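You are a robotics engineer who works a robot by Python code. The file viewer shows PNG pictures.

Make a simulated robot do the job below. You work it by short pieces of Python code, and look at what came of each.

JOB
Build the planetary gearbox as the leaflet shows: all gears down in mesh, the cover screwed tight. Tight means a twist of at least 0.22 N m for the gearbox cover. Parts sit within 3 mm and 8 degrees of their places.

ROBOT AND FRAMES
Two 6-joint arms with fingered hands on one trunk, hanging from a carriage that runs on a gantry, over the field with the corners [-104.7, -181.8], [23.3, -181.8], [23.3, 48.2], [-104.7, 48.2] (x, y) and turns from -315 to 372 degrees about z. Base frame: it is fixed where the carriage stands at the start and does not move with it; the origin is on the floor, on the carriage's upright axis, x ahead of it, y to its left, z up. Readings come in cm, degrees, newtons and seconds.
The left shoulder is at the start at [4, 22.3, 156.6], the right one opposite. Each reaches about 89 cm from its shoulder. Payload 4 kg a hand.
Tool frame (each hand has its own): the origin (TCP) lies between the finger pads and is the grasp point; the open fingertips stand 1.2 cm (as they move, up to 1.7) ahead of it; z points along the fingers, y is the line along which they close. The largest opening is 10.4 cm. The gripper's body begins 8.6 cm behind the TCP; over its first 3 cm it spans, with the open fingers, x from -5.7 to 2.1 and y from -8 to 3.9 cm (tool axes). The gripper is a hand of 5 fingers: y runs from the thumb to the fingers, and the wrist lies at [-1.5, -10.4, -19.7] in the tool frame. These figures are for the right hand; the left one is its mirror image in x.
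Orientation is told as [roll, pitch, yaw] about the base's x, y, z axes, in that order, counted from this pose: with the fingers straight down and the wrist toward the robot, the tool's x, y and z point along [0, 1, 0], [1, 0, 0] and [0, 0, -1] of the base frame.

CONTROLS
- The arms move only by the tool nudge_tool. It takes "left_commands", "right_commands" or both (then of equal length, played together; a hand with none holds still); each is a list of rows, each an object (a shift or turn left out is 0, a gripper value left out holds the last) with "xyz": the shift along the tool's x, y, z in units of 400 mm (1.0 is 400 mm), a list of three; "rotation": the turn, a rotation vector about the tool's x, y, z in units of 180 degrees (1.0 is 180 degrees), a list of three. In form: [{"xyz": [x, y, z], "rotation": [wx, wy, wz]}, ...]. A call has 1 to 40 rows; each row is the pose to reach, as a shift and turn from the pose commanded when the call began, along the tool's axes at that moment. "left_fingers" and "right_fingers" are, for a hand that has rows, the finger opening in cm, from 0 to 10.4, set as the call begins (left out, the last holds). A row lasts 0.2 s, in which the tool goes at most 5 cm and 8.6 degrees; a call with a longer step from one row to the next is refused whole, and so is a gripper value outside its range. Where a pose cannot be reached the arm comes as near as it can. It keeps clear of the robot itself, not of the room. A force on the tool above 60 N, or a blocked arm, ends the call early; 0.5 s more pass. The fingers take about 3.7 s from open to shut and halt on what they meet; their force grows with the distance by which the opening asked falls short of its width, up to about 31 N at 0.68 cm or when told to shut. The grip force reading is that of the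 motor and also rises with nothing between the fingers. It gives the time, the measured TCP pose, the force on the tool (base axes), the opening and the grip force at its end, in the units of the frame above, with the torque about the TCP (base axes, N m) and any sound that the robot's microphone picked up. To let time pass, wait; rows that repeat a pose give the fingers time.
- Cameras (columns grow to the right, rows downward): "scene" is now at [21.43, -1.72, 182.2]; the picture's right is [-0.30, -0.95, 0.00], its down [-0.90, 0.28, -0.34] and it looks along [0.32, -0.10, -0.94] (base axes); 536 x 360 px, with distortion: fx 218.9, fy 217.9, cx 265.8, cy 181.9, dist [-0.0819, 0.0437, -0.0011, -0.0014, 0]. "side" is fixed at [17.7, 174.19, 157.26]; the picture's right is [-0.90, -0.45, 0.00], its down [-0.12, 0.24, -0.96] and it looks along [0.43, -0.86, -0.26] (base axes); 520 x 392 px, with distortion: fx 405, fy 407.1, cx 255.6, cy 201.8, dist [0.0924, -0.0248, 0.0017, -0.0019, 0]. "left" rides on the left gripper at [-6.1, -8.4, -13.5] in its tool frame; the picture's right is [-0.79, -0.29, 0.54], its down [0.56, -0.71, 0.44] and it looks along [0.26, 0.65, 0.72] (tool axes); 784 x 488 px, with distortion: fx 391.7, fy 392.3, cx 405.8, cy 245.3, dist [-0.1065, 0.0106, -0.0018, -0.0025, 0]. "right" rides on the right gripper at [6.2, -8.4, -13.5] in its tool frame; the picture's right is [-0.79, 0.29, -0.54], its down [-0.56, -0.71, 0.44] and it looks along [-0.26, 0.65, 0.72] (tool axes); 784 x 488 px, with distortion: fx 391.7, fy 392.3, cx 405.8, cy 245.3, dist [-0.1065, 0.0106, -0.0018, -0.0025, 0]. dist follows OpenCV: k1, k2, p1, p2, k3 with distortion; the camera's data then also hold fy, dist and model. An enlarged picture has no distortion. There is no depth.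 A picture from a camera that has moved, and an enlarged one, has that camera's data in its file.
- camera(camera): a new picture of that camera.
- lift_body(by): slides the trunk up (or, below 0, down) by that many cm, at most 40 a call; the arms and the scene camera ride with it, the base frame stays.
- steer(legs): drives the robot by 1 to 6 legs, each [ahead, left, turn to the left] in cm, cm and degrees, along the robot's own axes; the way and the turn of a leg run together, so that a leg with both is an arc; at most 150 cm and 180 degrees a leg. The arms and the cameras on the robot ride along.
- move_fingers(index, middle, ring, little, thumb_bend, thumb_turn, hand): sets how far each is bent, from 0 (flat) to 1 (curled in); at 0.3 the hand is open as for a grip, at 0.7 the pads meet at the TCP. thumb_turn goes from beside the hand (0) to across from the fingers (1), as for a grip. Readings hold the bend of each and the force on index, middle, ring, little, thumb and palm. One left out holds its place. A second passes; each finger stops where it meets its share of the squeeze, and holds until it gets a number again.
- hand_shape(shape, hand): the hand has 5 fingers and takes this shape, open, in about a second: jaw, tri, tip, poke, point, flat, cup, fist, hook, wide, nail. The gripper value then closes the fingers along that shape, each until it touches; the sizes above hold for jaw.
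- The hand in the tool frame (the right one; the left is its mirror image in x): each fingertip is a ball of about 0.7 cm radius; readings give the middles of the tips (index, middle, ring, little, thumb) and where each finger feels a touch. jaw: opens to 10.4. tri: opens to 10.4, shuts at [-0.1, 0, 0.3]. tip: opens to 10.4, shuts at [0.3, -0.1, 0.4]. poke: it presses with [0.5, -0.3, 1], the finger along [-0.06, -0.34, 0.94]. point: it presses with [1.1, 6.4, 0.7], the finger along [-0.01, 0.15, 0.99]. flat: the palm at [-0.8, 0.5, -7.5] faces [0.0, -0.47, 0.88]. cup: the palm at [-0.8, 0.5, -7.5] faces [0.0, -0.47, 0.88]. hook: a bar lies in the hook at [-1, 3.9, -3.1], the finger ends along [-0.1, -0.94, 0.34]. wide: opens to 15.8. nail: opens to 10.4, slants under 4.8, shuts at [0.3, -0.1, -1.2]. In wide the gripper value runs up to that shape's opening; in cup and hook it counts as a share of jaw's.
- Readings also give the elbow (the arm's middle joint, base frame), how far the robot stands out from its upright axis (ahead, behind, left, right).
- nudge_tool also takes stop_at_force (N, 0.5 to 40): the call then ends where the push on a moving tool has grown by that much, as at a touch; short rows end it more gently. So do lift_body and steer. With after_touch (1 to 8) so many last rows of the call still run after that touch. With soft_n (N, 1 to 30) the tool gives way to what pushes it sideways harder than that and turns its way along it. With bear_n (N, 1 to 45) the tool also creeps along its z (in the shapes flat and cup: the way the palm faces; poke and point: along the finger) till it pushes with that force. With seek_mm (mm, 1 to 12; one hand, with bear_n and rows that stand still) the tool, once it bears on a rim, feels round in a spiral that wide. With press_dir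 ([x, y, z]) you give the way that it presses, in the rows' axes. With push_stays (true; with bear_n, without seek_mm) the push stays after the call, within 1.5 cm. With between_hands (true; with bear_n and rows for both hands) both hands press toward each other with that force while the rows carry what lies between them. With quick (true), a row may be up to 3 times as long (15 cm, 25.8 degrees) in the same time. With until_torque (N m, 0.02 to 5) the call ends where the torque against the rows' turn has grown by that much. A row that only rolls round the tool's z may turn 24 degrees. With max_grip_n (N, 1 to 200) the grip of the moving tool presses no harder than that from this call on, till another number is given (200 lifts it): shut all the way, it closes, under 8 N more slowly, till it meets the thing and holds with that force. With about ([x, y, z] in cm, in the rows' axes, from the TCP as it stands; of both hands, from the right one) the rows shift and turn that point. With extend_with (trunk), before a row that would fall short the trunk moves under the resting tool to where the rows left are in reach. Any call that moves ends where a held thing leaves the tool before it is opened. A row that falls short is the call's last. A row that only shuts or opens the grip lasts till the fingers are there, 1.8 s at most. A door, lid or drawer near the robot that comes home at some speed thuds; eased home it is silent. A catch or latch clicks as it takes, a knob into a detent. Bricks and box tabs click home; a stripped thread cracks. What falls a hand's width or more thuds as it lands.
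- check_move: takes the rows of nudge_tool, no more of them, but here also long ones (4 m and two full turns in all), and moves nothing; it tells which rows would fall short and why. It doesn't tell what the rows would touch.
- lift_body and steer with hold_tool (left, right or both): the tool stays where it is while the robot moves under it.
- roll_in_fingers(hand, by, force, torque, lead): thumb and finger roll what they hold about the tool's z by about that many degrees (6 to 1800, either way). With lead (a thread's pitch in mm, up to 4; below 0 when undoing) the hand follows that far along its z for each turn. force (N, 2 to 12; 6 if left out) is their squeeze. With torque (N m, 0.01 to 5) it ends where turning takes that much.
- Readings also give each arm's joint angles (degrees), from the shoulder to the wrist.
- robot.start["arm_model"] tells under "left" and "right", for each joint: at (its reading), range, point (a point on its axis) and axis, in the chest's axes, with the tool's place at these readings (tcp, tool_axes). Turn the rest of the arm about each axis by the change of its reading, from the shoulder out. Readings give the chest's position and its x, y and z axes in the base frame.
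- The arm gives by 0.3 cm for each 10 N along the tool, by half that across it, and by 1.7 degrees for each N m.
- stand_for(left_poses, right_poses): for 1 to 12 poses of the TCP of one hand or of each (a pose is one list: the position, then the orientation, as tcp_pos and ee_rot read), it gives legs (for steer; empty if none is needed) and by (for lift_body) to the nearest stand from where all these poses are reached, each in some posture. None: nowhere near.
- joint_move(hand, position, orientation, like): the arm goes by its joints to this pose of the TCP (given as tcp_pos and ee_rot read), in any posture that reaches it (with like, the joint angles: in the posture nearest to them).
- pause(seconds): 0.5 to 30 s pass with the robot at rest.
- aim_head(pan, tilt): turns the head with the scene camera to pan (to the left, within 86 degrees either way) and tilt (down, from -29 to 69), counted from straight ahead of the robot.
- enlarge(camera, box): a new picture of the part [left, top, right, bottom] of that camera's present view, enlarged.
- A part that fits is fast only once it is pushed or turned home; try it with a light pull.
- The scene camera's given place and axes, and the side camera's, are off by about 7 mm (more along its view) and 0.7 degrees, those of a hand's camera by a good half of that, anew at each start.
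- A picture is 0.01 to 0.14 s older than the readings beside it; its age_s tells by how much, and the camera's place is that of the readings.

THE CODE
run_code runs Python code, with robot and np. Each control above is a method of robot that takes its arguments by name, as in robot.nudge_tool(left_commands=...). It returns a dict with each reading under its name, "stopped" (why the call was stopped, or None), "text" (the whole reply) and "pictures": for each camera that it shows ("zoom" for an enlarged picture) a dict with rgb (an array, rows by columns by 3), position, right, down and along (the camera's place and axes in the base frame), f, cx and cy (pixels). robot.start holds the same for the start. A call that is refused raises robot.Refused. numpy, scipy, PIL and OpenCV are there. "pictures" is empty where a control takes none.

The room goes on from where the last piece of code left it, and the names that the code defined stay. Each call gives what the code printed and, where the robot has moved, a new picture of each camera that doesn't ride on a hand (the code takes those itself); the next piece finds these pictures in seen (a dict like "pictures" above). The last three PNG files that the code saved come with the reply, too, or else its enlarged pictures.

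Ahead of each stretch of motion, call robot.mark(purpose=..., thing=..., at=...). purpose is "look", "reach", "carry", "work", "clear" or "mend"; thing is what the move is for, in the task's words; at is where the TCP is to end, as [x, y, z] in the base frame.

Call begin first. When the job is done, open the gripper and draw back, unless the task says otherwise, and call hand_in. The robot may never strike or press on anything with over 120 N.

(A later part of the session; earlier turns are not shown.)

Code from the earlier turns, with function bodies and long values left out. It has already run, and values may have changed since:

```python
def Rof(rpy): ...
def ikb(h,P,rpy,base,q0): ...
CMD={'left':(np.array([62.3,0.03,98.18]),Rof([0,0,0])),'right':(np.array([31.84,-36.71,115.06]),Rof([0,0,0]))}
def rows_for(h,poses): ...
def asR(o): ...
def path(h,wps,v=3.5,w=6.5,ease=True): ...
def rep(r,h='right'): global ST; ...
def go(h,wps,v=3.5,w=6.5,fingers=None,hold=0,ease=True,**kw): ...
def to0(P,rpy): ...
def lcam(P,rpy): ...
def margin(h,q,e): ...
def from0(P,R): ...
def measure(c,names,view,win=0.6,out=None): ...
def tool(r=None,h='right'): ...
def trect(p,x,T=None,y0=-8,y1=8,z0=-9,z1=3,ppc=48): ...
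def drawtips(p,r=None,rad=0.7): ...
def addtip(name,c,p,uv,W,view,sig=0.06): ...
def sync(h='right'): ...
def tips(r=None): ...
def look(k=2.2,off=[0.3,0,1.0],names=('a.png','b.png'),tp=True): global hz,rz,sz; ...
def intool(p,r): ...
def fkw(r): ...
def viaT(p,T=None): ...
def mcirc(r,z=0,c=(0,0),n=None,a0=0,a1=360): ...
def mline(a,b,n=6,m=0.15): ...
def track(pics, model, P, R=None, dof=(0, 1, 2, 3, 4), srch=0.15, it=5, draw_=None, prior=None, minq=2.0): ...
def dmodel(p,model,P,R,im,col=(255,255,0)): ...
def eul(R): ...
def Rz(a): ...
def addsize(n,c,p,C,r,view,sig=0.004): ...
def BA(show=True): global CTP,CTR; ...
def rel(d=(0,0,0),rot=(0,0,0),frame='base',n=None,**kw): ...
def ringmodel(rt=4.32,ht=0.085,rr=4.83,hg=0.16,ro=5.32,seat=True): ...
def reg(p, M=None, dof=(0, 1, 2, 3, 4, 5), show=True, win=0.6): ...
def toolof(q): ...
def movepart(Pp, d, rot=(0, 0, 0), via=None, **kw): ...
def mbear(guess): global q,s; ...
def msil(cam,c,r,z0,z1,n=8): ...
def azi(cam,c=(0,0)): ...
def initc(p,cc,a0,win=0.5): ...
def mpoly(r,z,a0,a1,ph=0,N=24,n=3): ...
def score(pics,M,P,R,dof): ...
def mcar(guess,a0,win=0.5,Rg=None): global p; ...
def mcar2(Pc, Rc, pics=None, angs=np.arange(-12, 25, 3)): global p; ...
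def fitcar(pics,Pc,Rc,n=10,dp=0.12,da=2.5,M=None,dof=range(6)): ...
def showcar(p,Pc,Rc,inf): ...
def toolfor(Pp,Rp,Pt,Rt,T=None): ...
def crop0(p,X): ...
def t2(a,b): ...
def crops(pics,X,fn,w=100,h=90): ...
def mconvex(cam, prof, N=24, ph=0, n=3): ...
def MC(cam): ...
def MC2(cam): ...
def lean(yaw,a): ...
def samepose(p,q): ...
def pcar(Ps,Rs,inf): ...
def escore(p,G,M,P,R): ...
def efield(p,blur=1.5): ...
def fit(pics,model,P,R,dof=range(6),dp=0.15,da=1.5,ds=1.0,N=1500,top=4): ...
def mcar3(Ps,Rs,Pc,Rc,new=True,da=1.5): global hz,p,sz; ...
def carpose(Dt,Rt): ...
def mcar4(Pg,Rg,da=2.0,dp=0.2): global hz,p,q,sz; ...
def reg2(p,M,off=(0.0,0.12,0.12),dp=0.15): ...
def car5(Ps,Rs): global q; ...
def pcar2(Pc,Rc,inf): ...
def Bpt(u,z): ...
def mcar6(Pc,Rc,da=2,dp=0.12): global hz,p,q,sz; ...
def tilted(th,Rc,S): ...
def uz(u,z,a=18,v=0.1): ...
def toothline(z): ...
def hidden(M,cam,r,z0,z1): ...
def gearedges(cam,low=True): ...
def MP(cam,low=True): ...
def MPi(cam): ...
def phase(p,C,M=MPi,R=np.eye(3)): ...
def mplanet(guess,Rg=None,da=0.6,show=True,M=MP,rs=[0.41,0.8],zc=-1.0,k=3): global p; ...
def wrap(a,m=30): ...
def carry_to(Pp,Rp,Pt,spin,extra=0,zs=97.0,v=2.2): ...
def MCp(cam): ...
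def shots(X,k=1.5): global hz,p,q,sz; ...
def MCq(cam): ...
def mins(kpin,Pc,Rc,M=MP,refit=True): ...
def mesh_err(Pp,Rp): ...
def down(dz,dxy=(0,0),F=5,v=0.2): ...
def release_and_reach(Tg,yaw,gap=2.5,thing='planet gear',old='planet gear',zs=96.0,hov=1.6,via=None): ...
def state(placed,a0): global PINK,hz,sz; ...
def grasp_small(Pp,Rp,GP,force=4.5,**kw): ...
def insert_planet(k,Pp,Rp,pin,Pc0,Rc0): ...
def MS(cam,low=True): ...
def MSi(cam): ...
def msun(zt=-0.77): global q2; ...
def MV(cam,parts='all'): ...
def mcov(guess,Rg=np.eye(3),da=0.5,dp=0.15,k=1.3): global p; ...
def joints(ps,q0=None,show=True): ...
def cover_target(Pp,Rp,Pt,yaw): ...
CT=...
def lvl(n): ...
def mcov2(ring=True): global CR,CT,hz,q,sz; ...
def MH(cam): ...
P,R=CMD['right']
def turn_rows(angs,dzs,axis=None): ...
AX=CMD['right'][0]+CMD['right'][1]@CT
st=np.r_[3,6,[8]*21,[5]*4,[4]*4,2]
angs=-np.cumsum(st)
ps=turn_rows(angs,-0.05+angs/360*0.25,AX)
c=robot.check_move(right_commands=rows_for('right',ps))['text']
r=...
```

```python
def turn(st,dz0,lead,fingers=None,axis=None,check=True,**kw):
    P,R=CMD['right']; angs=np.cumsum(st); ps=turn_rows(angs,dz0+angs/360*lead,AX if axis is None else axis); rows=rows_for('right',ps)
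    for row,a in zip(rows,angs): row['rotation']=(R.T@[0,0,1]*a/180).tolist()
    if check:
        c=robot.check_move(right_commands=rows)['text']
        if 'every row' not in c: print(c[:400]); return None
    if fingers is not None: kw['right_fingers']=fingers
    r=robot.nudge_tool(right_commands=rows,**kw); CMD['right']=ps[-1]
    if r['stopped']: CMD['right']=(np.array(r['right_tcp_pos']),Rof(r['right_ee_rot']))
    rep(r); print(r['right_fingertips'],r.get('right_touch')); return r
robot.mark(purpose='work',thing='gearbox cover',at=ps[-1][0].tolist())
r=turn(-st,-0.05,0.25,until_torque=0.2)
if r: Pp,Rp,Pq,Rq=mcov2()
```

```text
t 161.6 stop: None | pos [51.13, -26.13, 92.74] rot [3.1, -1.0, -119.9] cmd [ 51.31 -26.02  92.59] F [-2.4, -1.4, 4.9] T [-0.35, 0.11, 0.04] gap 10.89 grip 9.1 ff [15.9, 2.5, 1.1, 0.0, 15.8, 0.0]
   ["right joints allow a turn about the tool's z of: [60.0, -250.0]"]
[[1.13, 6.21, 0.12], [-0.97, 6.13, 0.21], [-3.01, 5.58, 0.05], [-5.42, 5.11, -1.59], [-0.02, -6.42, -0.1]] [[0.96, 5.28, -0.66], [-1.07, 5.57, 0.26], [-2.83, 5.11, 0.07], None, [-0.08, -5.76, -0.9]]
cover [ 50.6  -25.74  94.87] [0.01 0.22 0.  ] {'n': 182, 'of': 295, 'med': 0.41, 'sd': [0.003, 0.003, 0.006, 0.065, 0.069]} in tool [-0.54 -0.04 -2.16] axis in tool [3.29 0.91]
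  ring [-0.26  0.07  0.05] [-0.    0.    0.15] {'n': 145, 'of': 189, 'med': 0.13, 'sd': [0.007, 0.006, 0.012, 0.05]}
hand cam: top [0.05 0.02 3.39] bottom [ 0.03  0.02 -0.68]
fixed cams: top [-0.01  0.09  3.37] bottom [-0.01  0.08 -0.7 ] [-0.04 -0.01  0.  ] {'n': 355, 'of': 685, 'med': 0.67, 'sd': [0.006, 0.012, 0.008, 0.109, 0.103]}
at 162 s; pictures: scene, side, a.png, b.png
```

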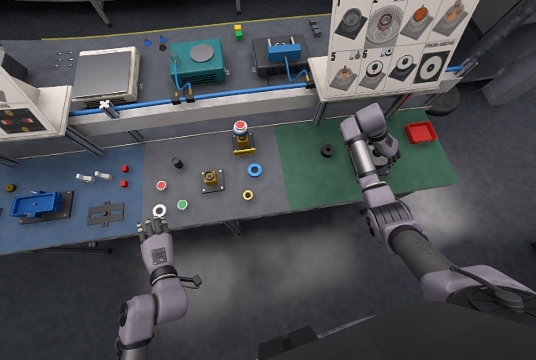

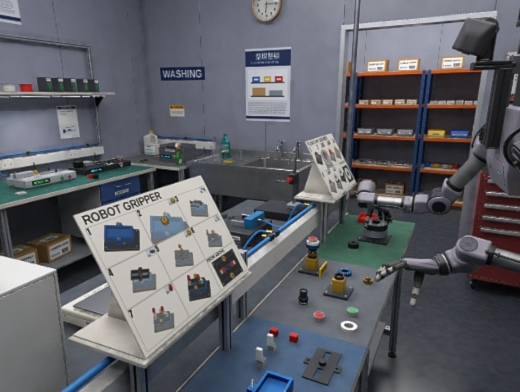

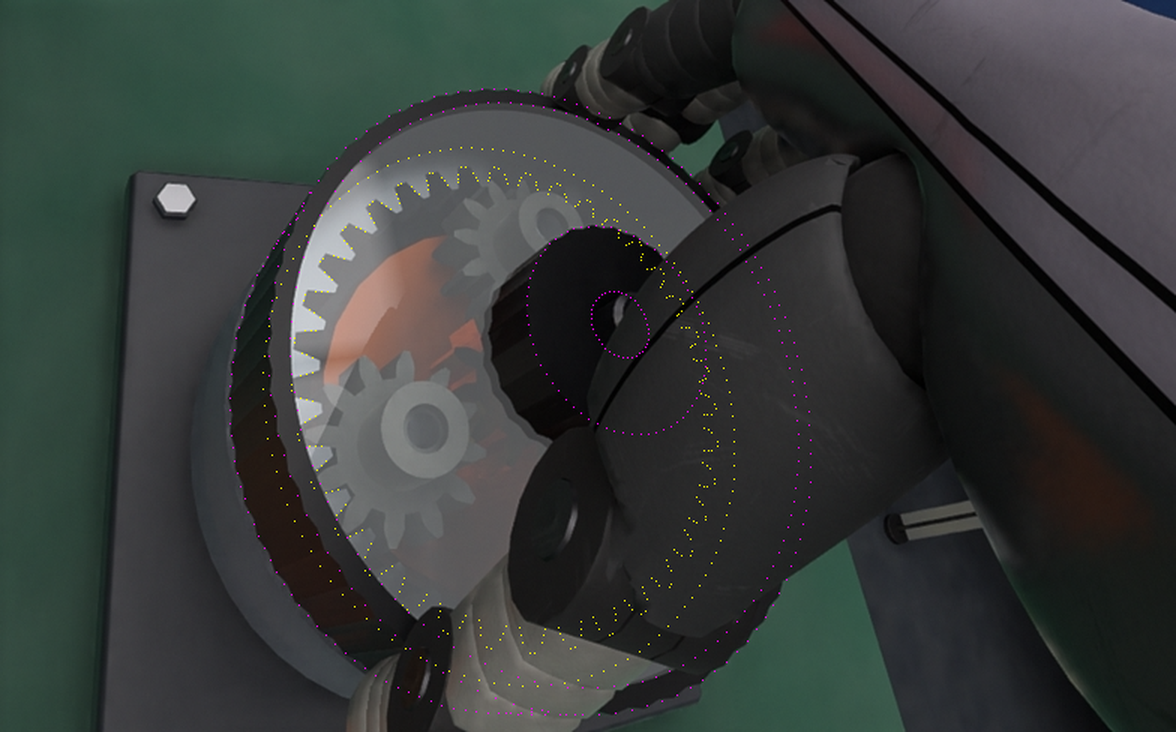

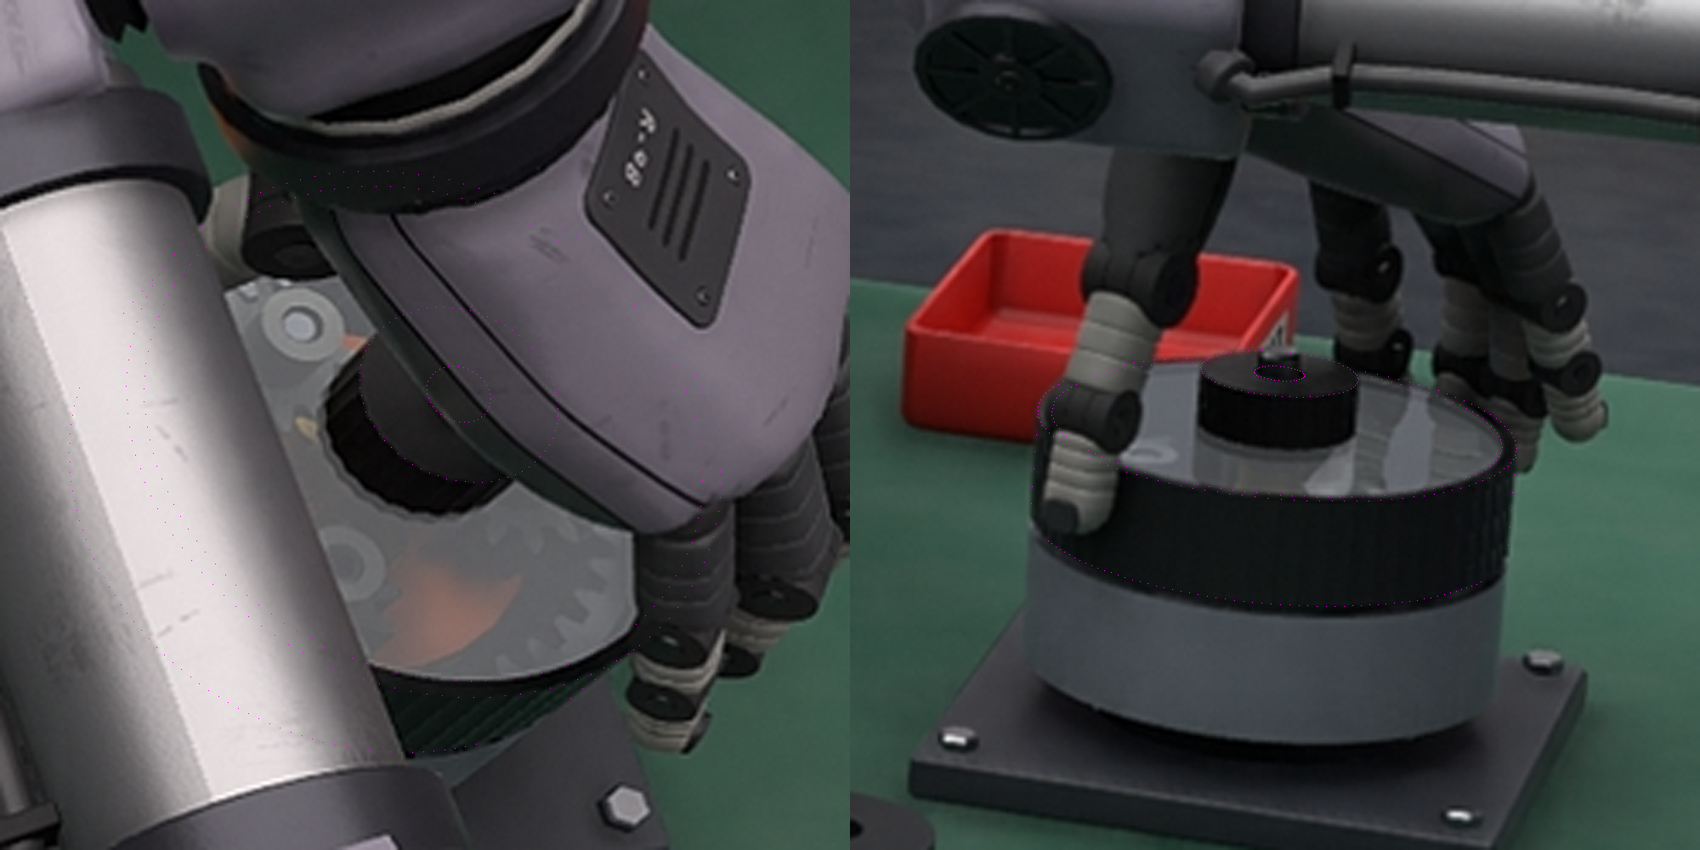

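```python
robot.mark(purpose='work',thing='gearbox cover',at=[50.2,-25.7,92.7])
stb=np.r_[0,0,2,5,[8.2]*24,7,4.2]; print(stb.sum())
r=turn(stb,0.06,0.0,fingers=13.0)
if r and not r['stopped']:
    Pp,Rp,Pq,Rq=mcov2()
    r=rel(fingers=9.8,max_grip_n=9); print(r['right_fingertips'],r.get('right_touch'),r.get('right_mean force'))
```

```text
214.99999999999994
t 169.9 stop: None | pos [50.11, -25.52, 92.64] rot [2.3, -1.3, 95.4] cmd [ 50.21 -25.71  92.65] F [-0.3, 0.5, 0.5] T [-0.04, 0.0, 0.0] gap 13.03 grip 0.0 ff [0.0, 0.0, 0.0, 0.1, 0.0, 0.0]
   ["right joints allow a turn about the tool's z of: [230.0, -20.0]"]
[[1.22, 7.09, -0.51], [-1.03, 7.22, -0.31], [-3.21, 7.15, -0.82], [-5.77, 6.57, -2.67], [-0.02, -7.34, -0.54]] None
cover [ 50.72 -25.67  94.85] [ 0.14 -0.13 -0.  ] {'n': 187, 'of': 289, 'med': 0.4, 'sd': [0.003, 0.004, 0.007, 0.065, 0.08]} in tool [-0.51 -0.16 -2.24] axis in tool [2.44 1.17]
  ring [-0.06  0.21  0.03] [-0.    0.    0.23] {'n': 137, 'of': 176, 'med': 0.19, 'sd': [0.004, 0.01, 0.015, 0.062]}
hand cam: top [-0.03 -0.06  3.4 ] bottom [-0.02 -0.05 -0.67]
fixed cams: top [ 0.03 -0.06  3.25] bottom [-0.01 -0.06 -0.82] [-0.04  0.61 -0.  ] {'n': 381, 'of': 754, 'med': 0.68, 'sd': [0.005, 0.009, 0.009, 0.089, 0.101]}
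t 171.2 stop: None | pos [50.32, -26.02, 92.71] rot [2.5, -0.9, 95.1] cmd [ 50.21 -25.71  92.65] F [-0.4, -4.6, -0.6] T [0.04, -0.02, 0.03] gap 11.48 grip 9.8 ff [4.1, 1.7, 0.1, 0.0, 10.8, 0.0]
   ["right joints allow a turn about the tool's z of: [230.0, -20.0]"]
[[1.11, 6.21, 0.05], [-1.01, 6.31, 0.1], [-3.09, 5.92, -0.04], [-5.52, 5.49, -1.82], [-0.02, -6.04, 0.02]] [[0.83, 5.59, -0.78], [-0.93, 5.76, 0.07], None, None, [-0.08, -5.56, -0.73]] [0.12, -1.63, 0.98]
at 171 s; pictures: scene, side, a.png, b.png
```

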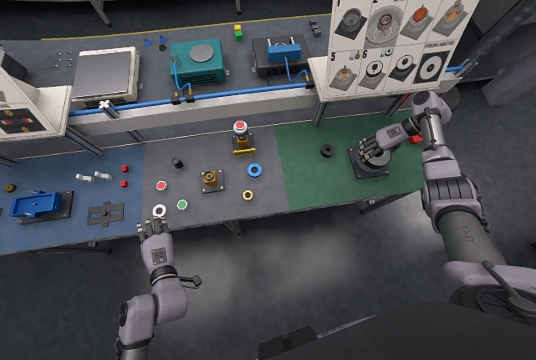

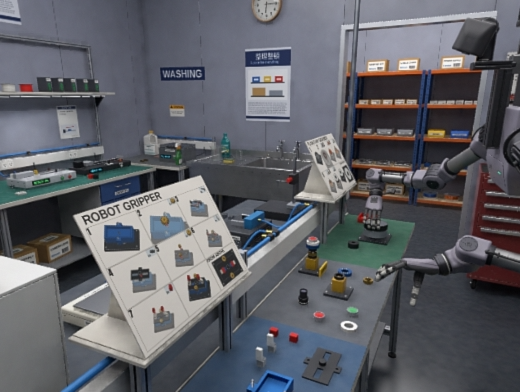

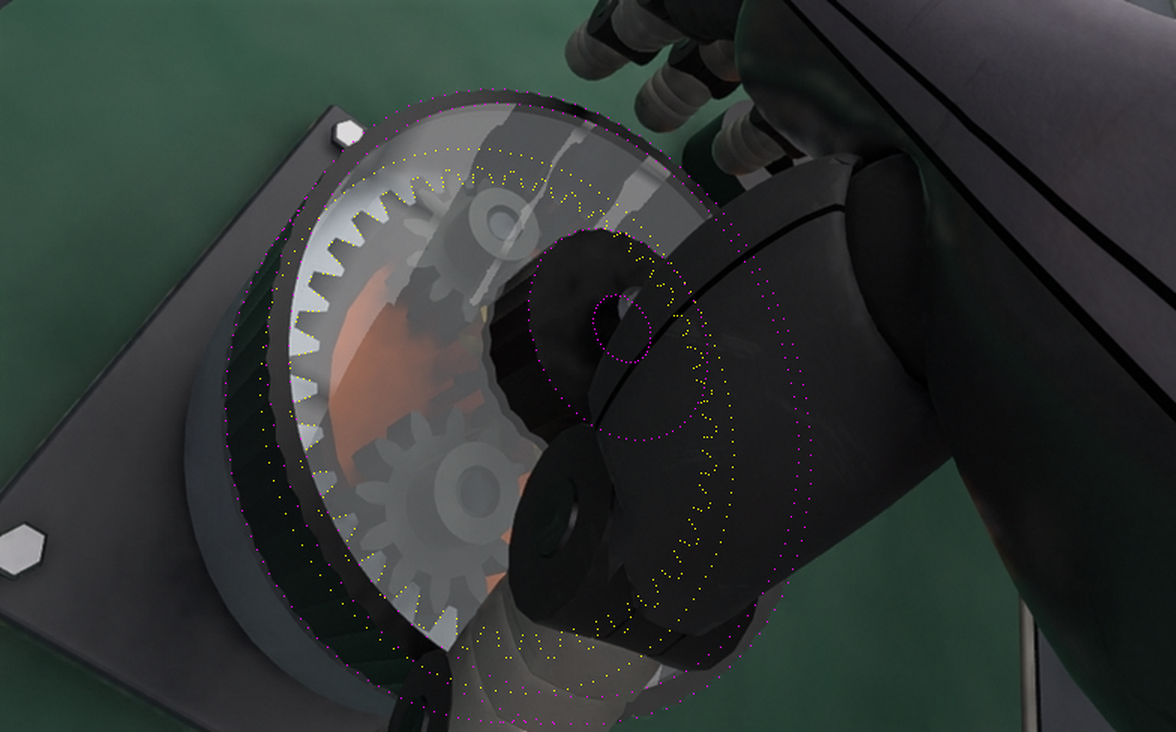

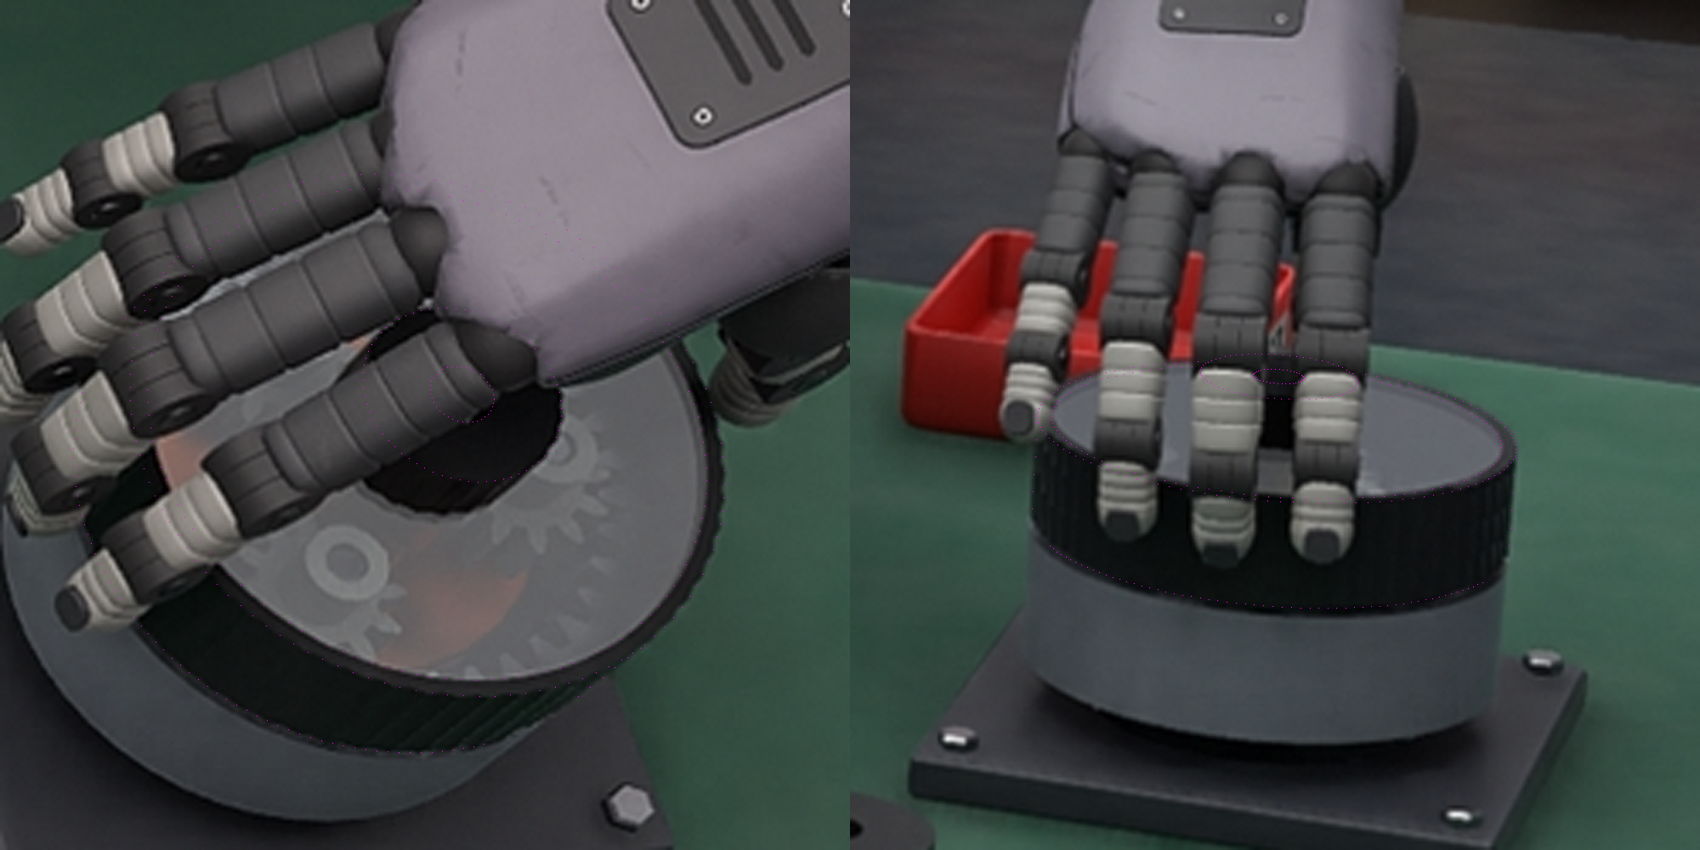

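```python
robot.mark(purpose='work',thing='gearbox cover',at=[51.3,-26.0,92.55])
r=turn(-np.r_[2,[3]*39],0.0,0.17,until_torque=0.14)
if r and not r['stopped']:
    r=turn(-np.r_[[3]*32],0.0,0.17,until_torque=0.14)
Pp,Rp,Pq,Rq=mcov2()
```

```text
t 179.6 stop: None | pos [50.93, -25.06, 92.58] rot [2.7, -1.2, -23.6] cmd [ 51.08 -25.16  92.59] F [-2.5, 0.6, 2.9] T [-0.03, -0.08, 0.01] gap 11.39 grip 9.1 ff [5.0, 1.4, 1.2, 0.0, 9.1, 0.1]
   ["right joints allow a turn about the tool's z of: [120.0, -150.0]"]
[[1.03, 6.19, 0.1], [-0.96, 6.19, 0.09], [-3.09, 5.63, 0.05], [-5.46, 5.45, -1.82], [-0.01, -6.21, -0.1]] [[0.89, 5.48, -0.66], [-0.82, 5.7, 0.13], [-2.93, 5.19, 0.08], None, [0.02, -5.52, -0.85]]
t 186.4 stop: None | pos [51.3, -26.06, 92.49] rot [2.8, -1.1, -119.9] cmd [ 51.31 -26.02  92.55] F [0.5, -0.6, 0.2] T [-0.15, 0.08, 0.06] gap 11.34 grip 8.9 ff [6.0, 1.7, 1.5, 0.0, 8.0, 0.1]
   ["right joints allow a turn about the tool's z of: [60.0, -250.0]"]
[[1.03, 6.19, 0.1], [-1.04, 6.14, 0.24], [-3.09, 5.63, 0.05], [-5.46, 5.45, -1.82], [0.16, -6.17, -0.03]] [[0.95, 5.49, -0.75], [-0.96, 5.68, 0.21], [-2.81, 5.24, 0.19], None, [-0.04, -5.57, -0.69]]
cover [ 50.7  -25.81  94.68] [0.11 0.11 0.  ] {'n': 184, 'of': 281, 'med': 0.42, 'sd': [0.003, 0.004, 0.007, 0.071, 0.078]} in tool [-0.54  0.12 -2.22] axis in tool [2.95 1.14]
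  ring [-0.15  0.   -0.03] [-0.    0.    0.08] {'n': 134, 'of': 187, 'med': 0.16, 'sd': [0.007, 0.007, 0.014, 0.055]}
hand cam: top [0.05 0.02 3.28] bottom [ 0.04  0.02 -0.79]
fixed cams: top [-0.01 -0.01  3.21] bottom [-0.01 -0.03 -0.86] [-0.16 -0.    0.  ] {'n': 340, 'of': 698, 'med': 0.75, 'sd': [0.006, 0.013, 0.008, 0.108, 0.109]}
at 186 s; pictures: scene, side, a.png, b.png
```

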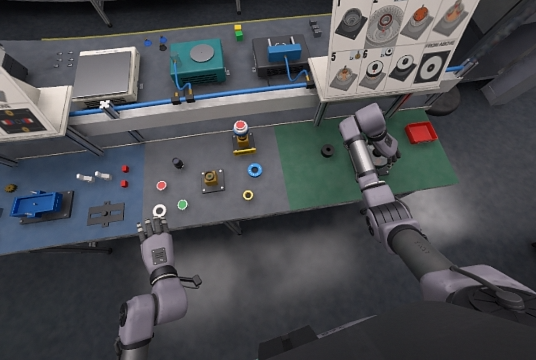

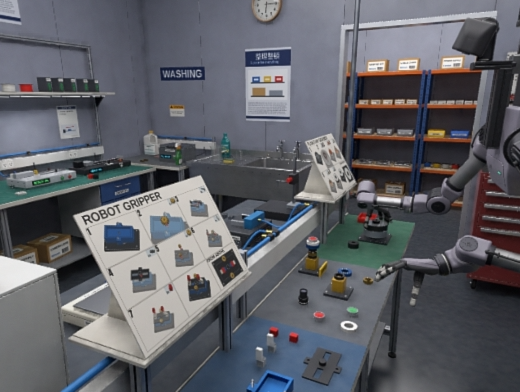

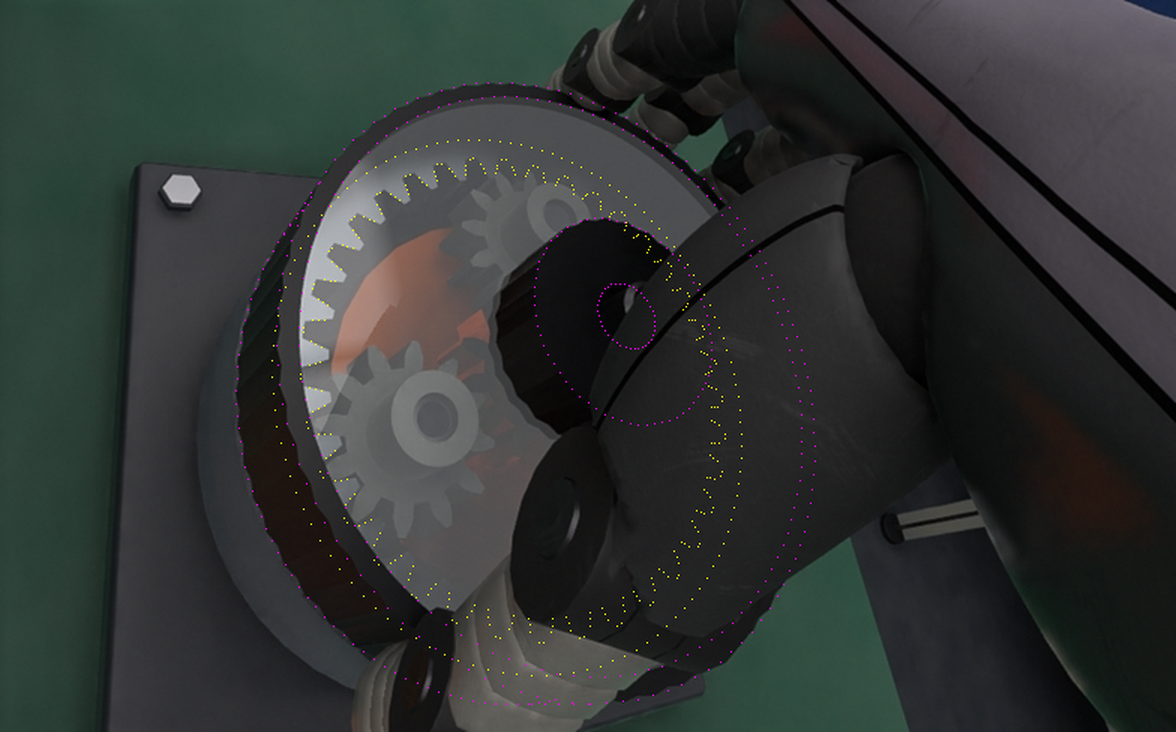

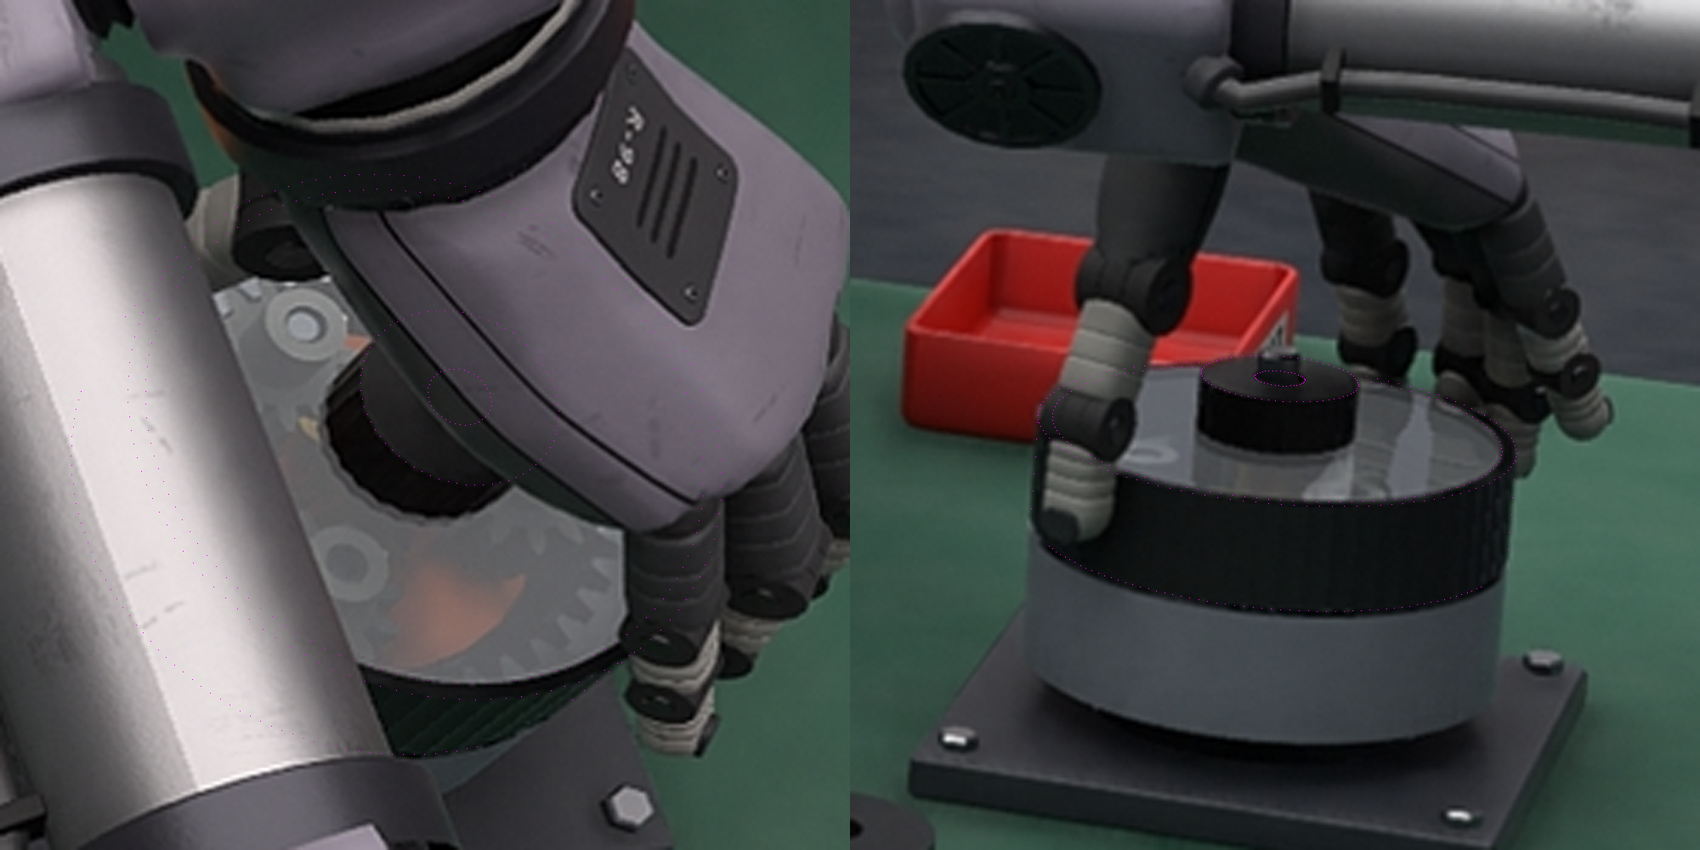

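```python
robot.mark(purpose='work',thing='gearbox cover',at=[50.2,-25.7,92.5])
r=turn(stb,-0.05,0.0,fingers=13.0)
if r and not r['stopped']:
    r=rel(fingers=9.8,max_grip_n=10); print(r['right_fingertips'],r.get('right_touch'),r.get('right_mean force'))
    robot.mark(purpose='work',thing='gearbox cover',at=[51.1,-25.2,92.45])
    r=turn(-np.r_[2,[3]*39],0.0,0.2,until_torque=0.14)
    if r and not r['stopped'] and r['right_torque'][2]<0.1:
        r=turn(-np.r_[[3]*32],0.0,0.2,until_torque=0.14)
    Pp,Rp,Pq,Rq=mcov2()
```

```text
t 193.7 stop: None | pos [50.21, -25.48, 92.48] rot [2.3, -1.1, 95.4] cmd [ 50.21 -25.71  92.5 ] F [-0.3, -0.2, 0.5] T [0.01, -0.01, -0.02] gap 12.77 grip 0.0 ff [0.0, 0.0, 0.0, 0.0, 0.1, 0.0]
   ["right joints allow a turn about the tool's z of: [240.0, -20.0]"]
[[1.21, 7.13, -0.5], [-0.93, 7.15, -0.39], [-3.17, 7.24, -0.68], [-5.74, 6.68, -2.61], [0.07, -6.99, -0.37]] None
t 196.0 stop: None | pos [50.19, -25.51, 92.53] rot [2.4, -1.5, 95.4] cmd [ 50.21 -25.71  92.5 ] F [-2.7, 2.4, 4.1] T [0.32, 0.08, -0.03] gap 10.96 grip 10.5 ff [12.3, 6.0, 2.0, 0.0, 16.5, 0.0]
   ["right joints allow a turn about the tool's z of: [240.0, -10.0]"]
[[1.18, 6.04, 0.24], [-0.88, 6.0, 0.27], [-3.13, 5.43, 0.04], [-5.27, 4.69, -1.45], [0.11, -6.45, -0.07]] [[0.97, 5.26, -0.72], [-0.96, 5.48, 0.35], [-2.75, 4.95, -0.04], None, [0.02, -5.77, -0.98]] [-0.4, 0.11, 1.19]
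t 204.4 stop: None | pos [51.32, -25.39, 92.42] rot [2.7, -1.6, -23.8] cmd [ 51.08 -25.16  92.43] F [1.3, 0.2, 4.1] T [-0.04, -0.18, 0.02] gap 11.03 grip 10.0 ff [12.0, 4.2, 1.8, 0.0, 15.9, 0.0]
   ["right joints allow a turn about the tool's z of: [130.0, -140.0]"]
[[1.04, 5.82, 0.33], [-1.0, 5.88, 0.3], [-3.12, 5.5, 0.1], [-5.27, 4.69, -1.45], [-0.05, -6.49, -0.11]] [[0.98, 5.27, -0.7], [-1.03, 5.38, 0.25], [-2.75, 5.0, 0.1], None, [-0.08, -5.9, -0.95]]
t 211.3 stop: None | pos [51.2, -26.37, 92.5] rot [2.6, -1.5, -119.8] cmd [ 51.31 -26.02  92.38] F [-3.0, -3.0, 2.4] T [-0.3, 0.14, 0.1] gap 11.17 grip 10.3 ff [12.4, 4.3, 1.6, 0.0, 12.6, 0.0]
   ["right joints allow a turn about the tool's z of: [60.0, -240.0]"]
[[1.04, 5.82, 0.33], [-1.0, 5.88, 0.3], [-3.12, 5.5, 0.1], [-5.27, 4.69, -1.45], [-0.05, -6.49, -0.17]] [[0.96, 5.23, -0.76], [-1.02, 5.43, 0.17], [-2.82, 4.99, 0.07], None, [-0.16, -5.87, -1.07]]
cover [ 50.67 -25.86  94.72] [-0.01  0.11  0.  ] {'n': 190, 'of': 291, 'med': 0.39, 'sd': [0.003, 0.004, 0.006, 0.069, 0.081]} in tool [-0.61 -0.12 -2.25] axis in tool [2.69 1.44]
  ring [-0.18 -0.05  0.15] [-0.    0.    0.16] {'n': 139, 'of': 187, 'med': 0.15, 'sd': [0.007, 0.006, 0.014, 0.043]}
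hand cam: top [0.04 0.02 3.14] bottom [ 0.03  0.02 -0.93]
fixed cams: top [0.01 0.09 3.13] bottom [ 0.    0.06 -0.94] [-0.32  0.09  0.  ] {'n': 409, 'of': 692, 'med': 0.5, 'sd': [0.006, 0.012, 0.008, 0.1, 0.115]}
at 211 s; pictures: scene, side, a.png, b.png
```

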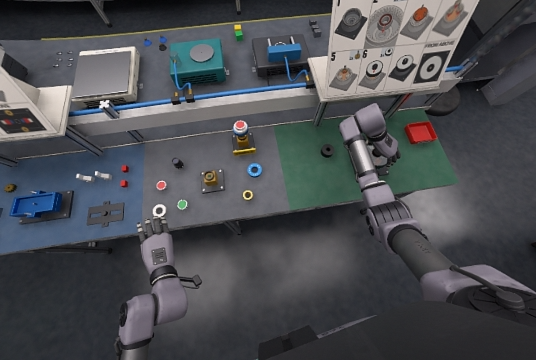

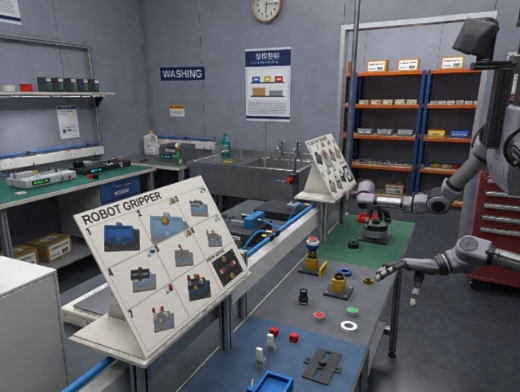

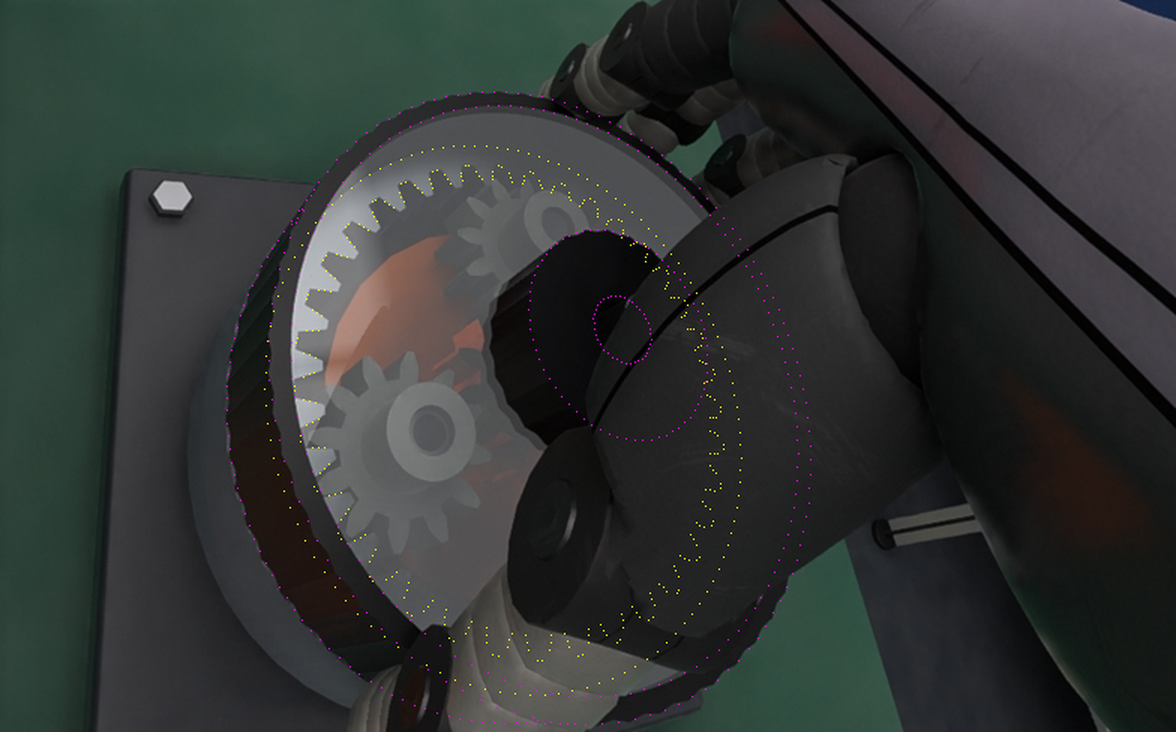

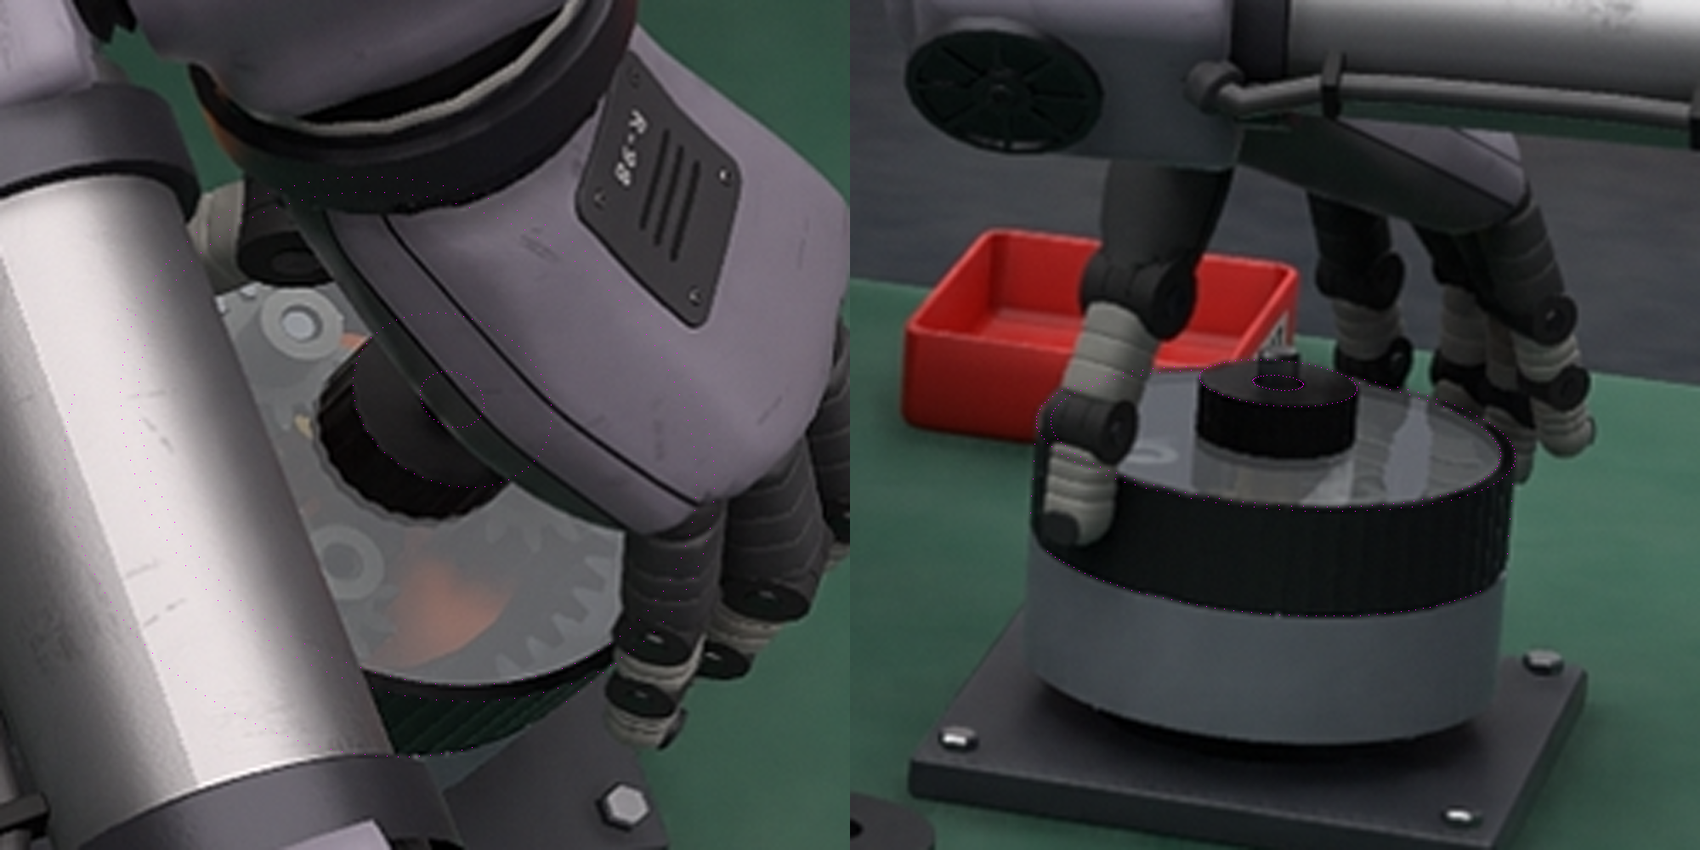

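```python
robot.mark(purpose='work',thing='gearbox cover',at=[50.6,-25.1,92.4])
stb2=np.r_[0,0,2,5,[8.2]*16,7,4.8]; print(stb2.sum())
r=turn(stb2,0.0,0.0,fingers=13.0)
if r and not r['stopped']:
    r=rel(fingers=9.8,max_grip_n=10); print(r['right_fingertips'],r.get('right_touch'),r.get('right_mean force'))
    robot.mark(purpose='work',thing='gearbox cover',at=[51.2,-25.3,92.35])
    r=turn(-np.r_[1.5,[2.2]*39],0.0,0.2,until_torque=0.17)
    Pp,Rp,Pq,Rq=mcov2()
```

```text
150.0
t 218.0 stop: None | pos [50.5, -25.17, 92.43] rot [2.4, -1.3, 30.0] cmd [ 50.54 -25.16  92.38] F [-0.1, -0.4, -0.7] T [0.0, -0.02, -0.01] gap 13.11 grip 0.1 ff [0.0, 0.1, 0.0, 0.0, 0.0, 0.1]
   ["right joints allow a turn about the tool's z of: [170.0, -80.0]"]
[[1.2, 7.13, -0.43], [-0.97, 7.14, -0.5], [-3.2, 7.26, -0.76], [-5.72, 6.4, -2.5], [-0.09, -7.25, -0.37]] None
t 219.4 stop: None | pos [50.77, -25.04, 92.56] rot [2.5, -1.3, 30.0] cmd [ 50.54 -25.16  92.38] F [0.0, 2.1, 5.9] T [-0.03, 0.08, 0.01] gap 12.28 grip 5.0 ff [5.9, 0.4, 0.0, 0.1, 5.3, 0.0]
   ["right joints allow a turn about the tool's z of: [170.0, -80.0]"]
[[1.08, 6.11, 0.26], [-0.91, 5.92, 0.24], [-3.09, 5.57, -0.01], [-5.39, 5.19, -1.74], [0.04, -7.18, -0.48]] [[0.98, 5.14, -0.53], [-1.05, 5.41, 0.25], None, None, [0.04, -5.93, -0.9]] [0.18, 0.93, 2.71]
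t 226.4 stop: stopped in row 28 (right hand): the torque grew by the amount asked; the commanded pose is now the measured one | pos [51.23, -25.14, 92.5] rot [2.9, -1.3, -28.6] cmd [ 51.23 -25.14  92.5 ] F [1.3, -0.1, -0.3] T [0.07, 0.07, 0.0] gap 10.93 grip 10.0 ff [8.6, 2.7, 1.7, 0.0, 11.7, 0.0]
   ["right joints allow a turn about the tool's z of: [120.0, -160.0]", 'stopped in row 28 (right hand): the torque grew by the amount asked; the commanded pose is now the measured one']
[[1.08, 6.11, 0.26], [-0.99, 6.08, 0.19], [-3.09, 5.57, -0.01], [-5.39, 5.19, -1.74], [0.15, -6.4, 0.01]] [[0.94, 5.19, -0.58], [-1.07, 5.44, 0.21], [-2.88, 5.16, -0.06], None, [0.1, -5.67, -0.92]]
cover [ 50.74 -25.84  94.49] [-0.03 -0.26 -0.  ] {'n': 213, 'of': 296, 'med': 0.48, 'sd': [0.004, 0.004, 0.008, 0.091, 0.089]} in tool [-0.74 -0.05 -2.03] axis in tool [2.8  1.06]
  ring [-0.04 -0.03 -0.03] [-0.   0.   0.1] {'n': 134, 'of': 191, 'med': 0.2, 'sd': [0.006, 0.006, 0.012, 0.055]}
hand cam: top [-0.02  0.03  3.09] bottom [-0.01  0.03 -0.98]
fixed cams: top [-0.02  0.02  3.08] bottom [-0.03  0.01 -0.99] [-0.06  0.22 -0.  ] {'n': 457, 'of': 706, 'med': 0.38, 'sd': [0.006, 0.007, 0.006, 0.084, 0.093]}
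at 226 s; pictures: scene, side, a.png, b.png
```

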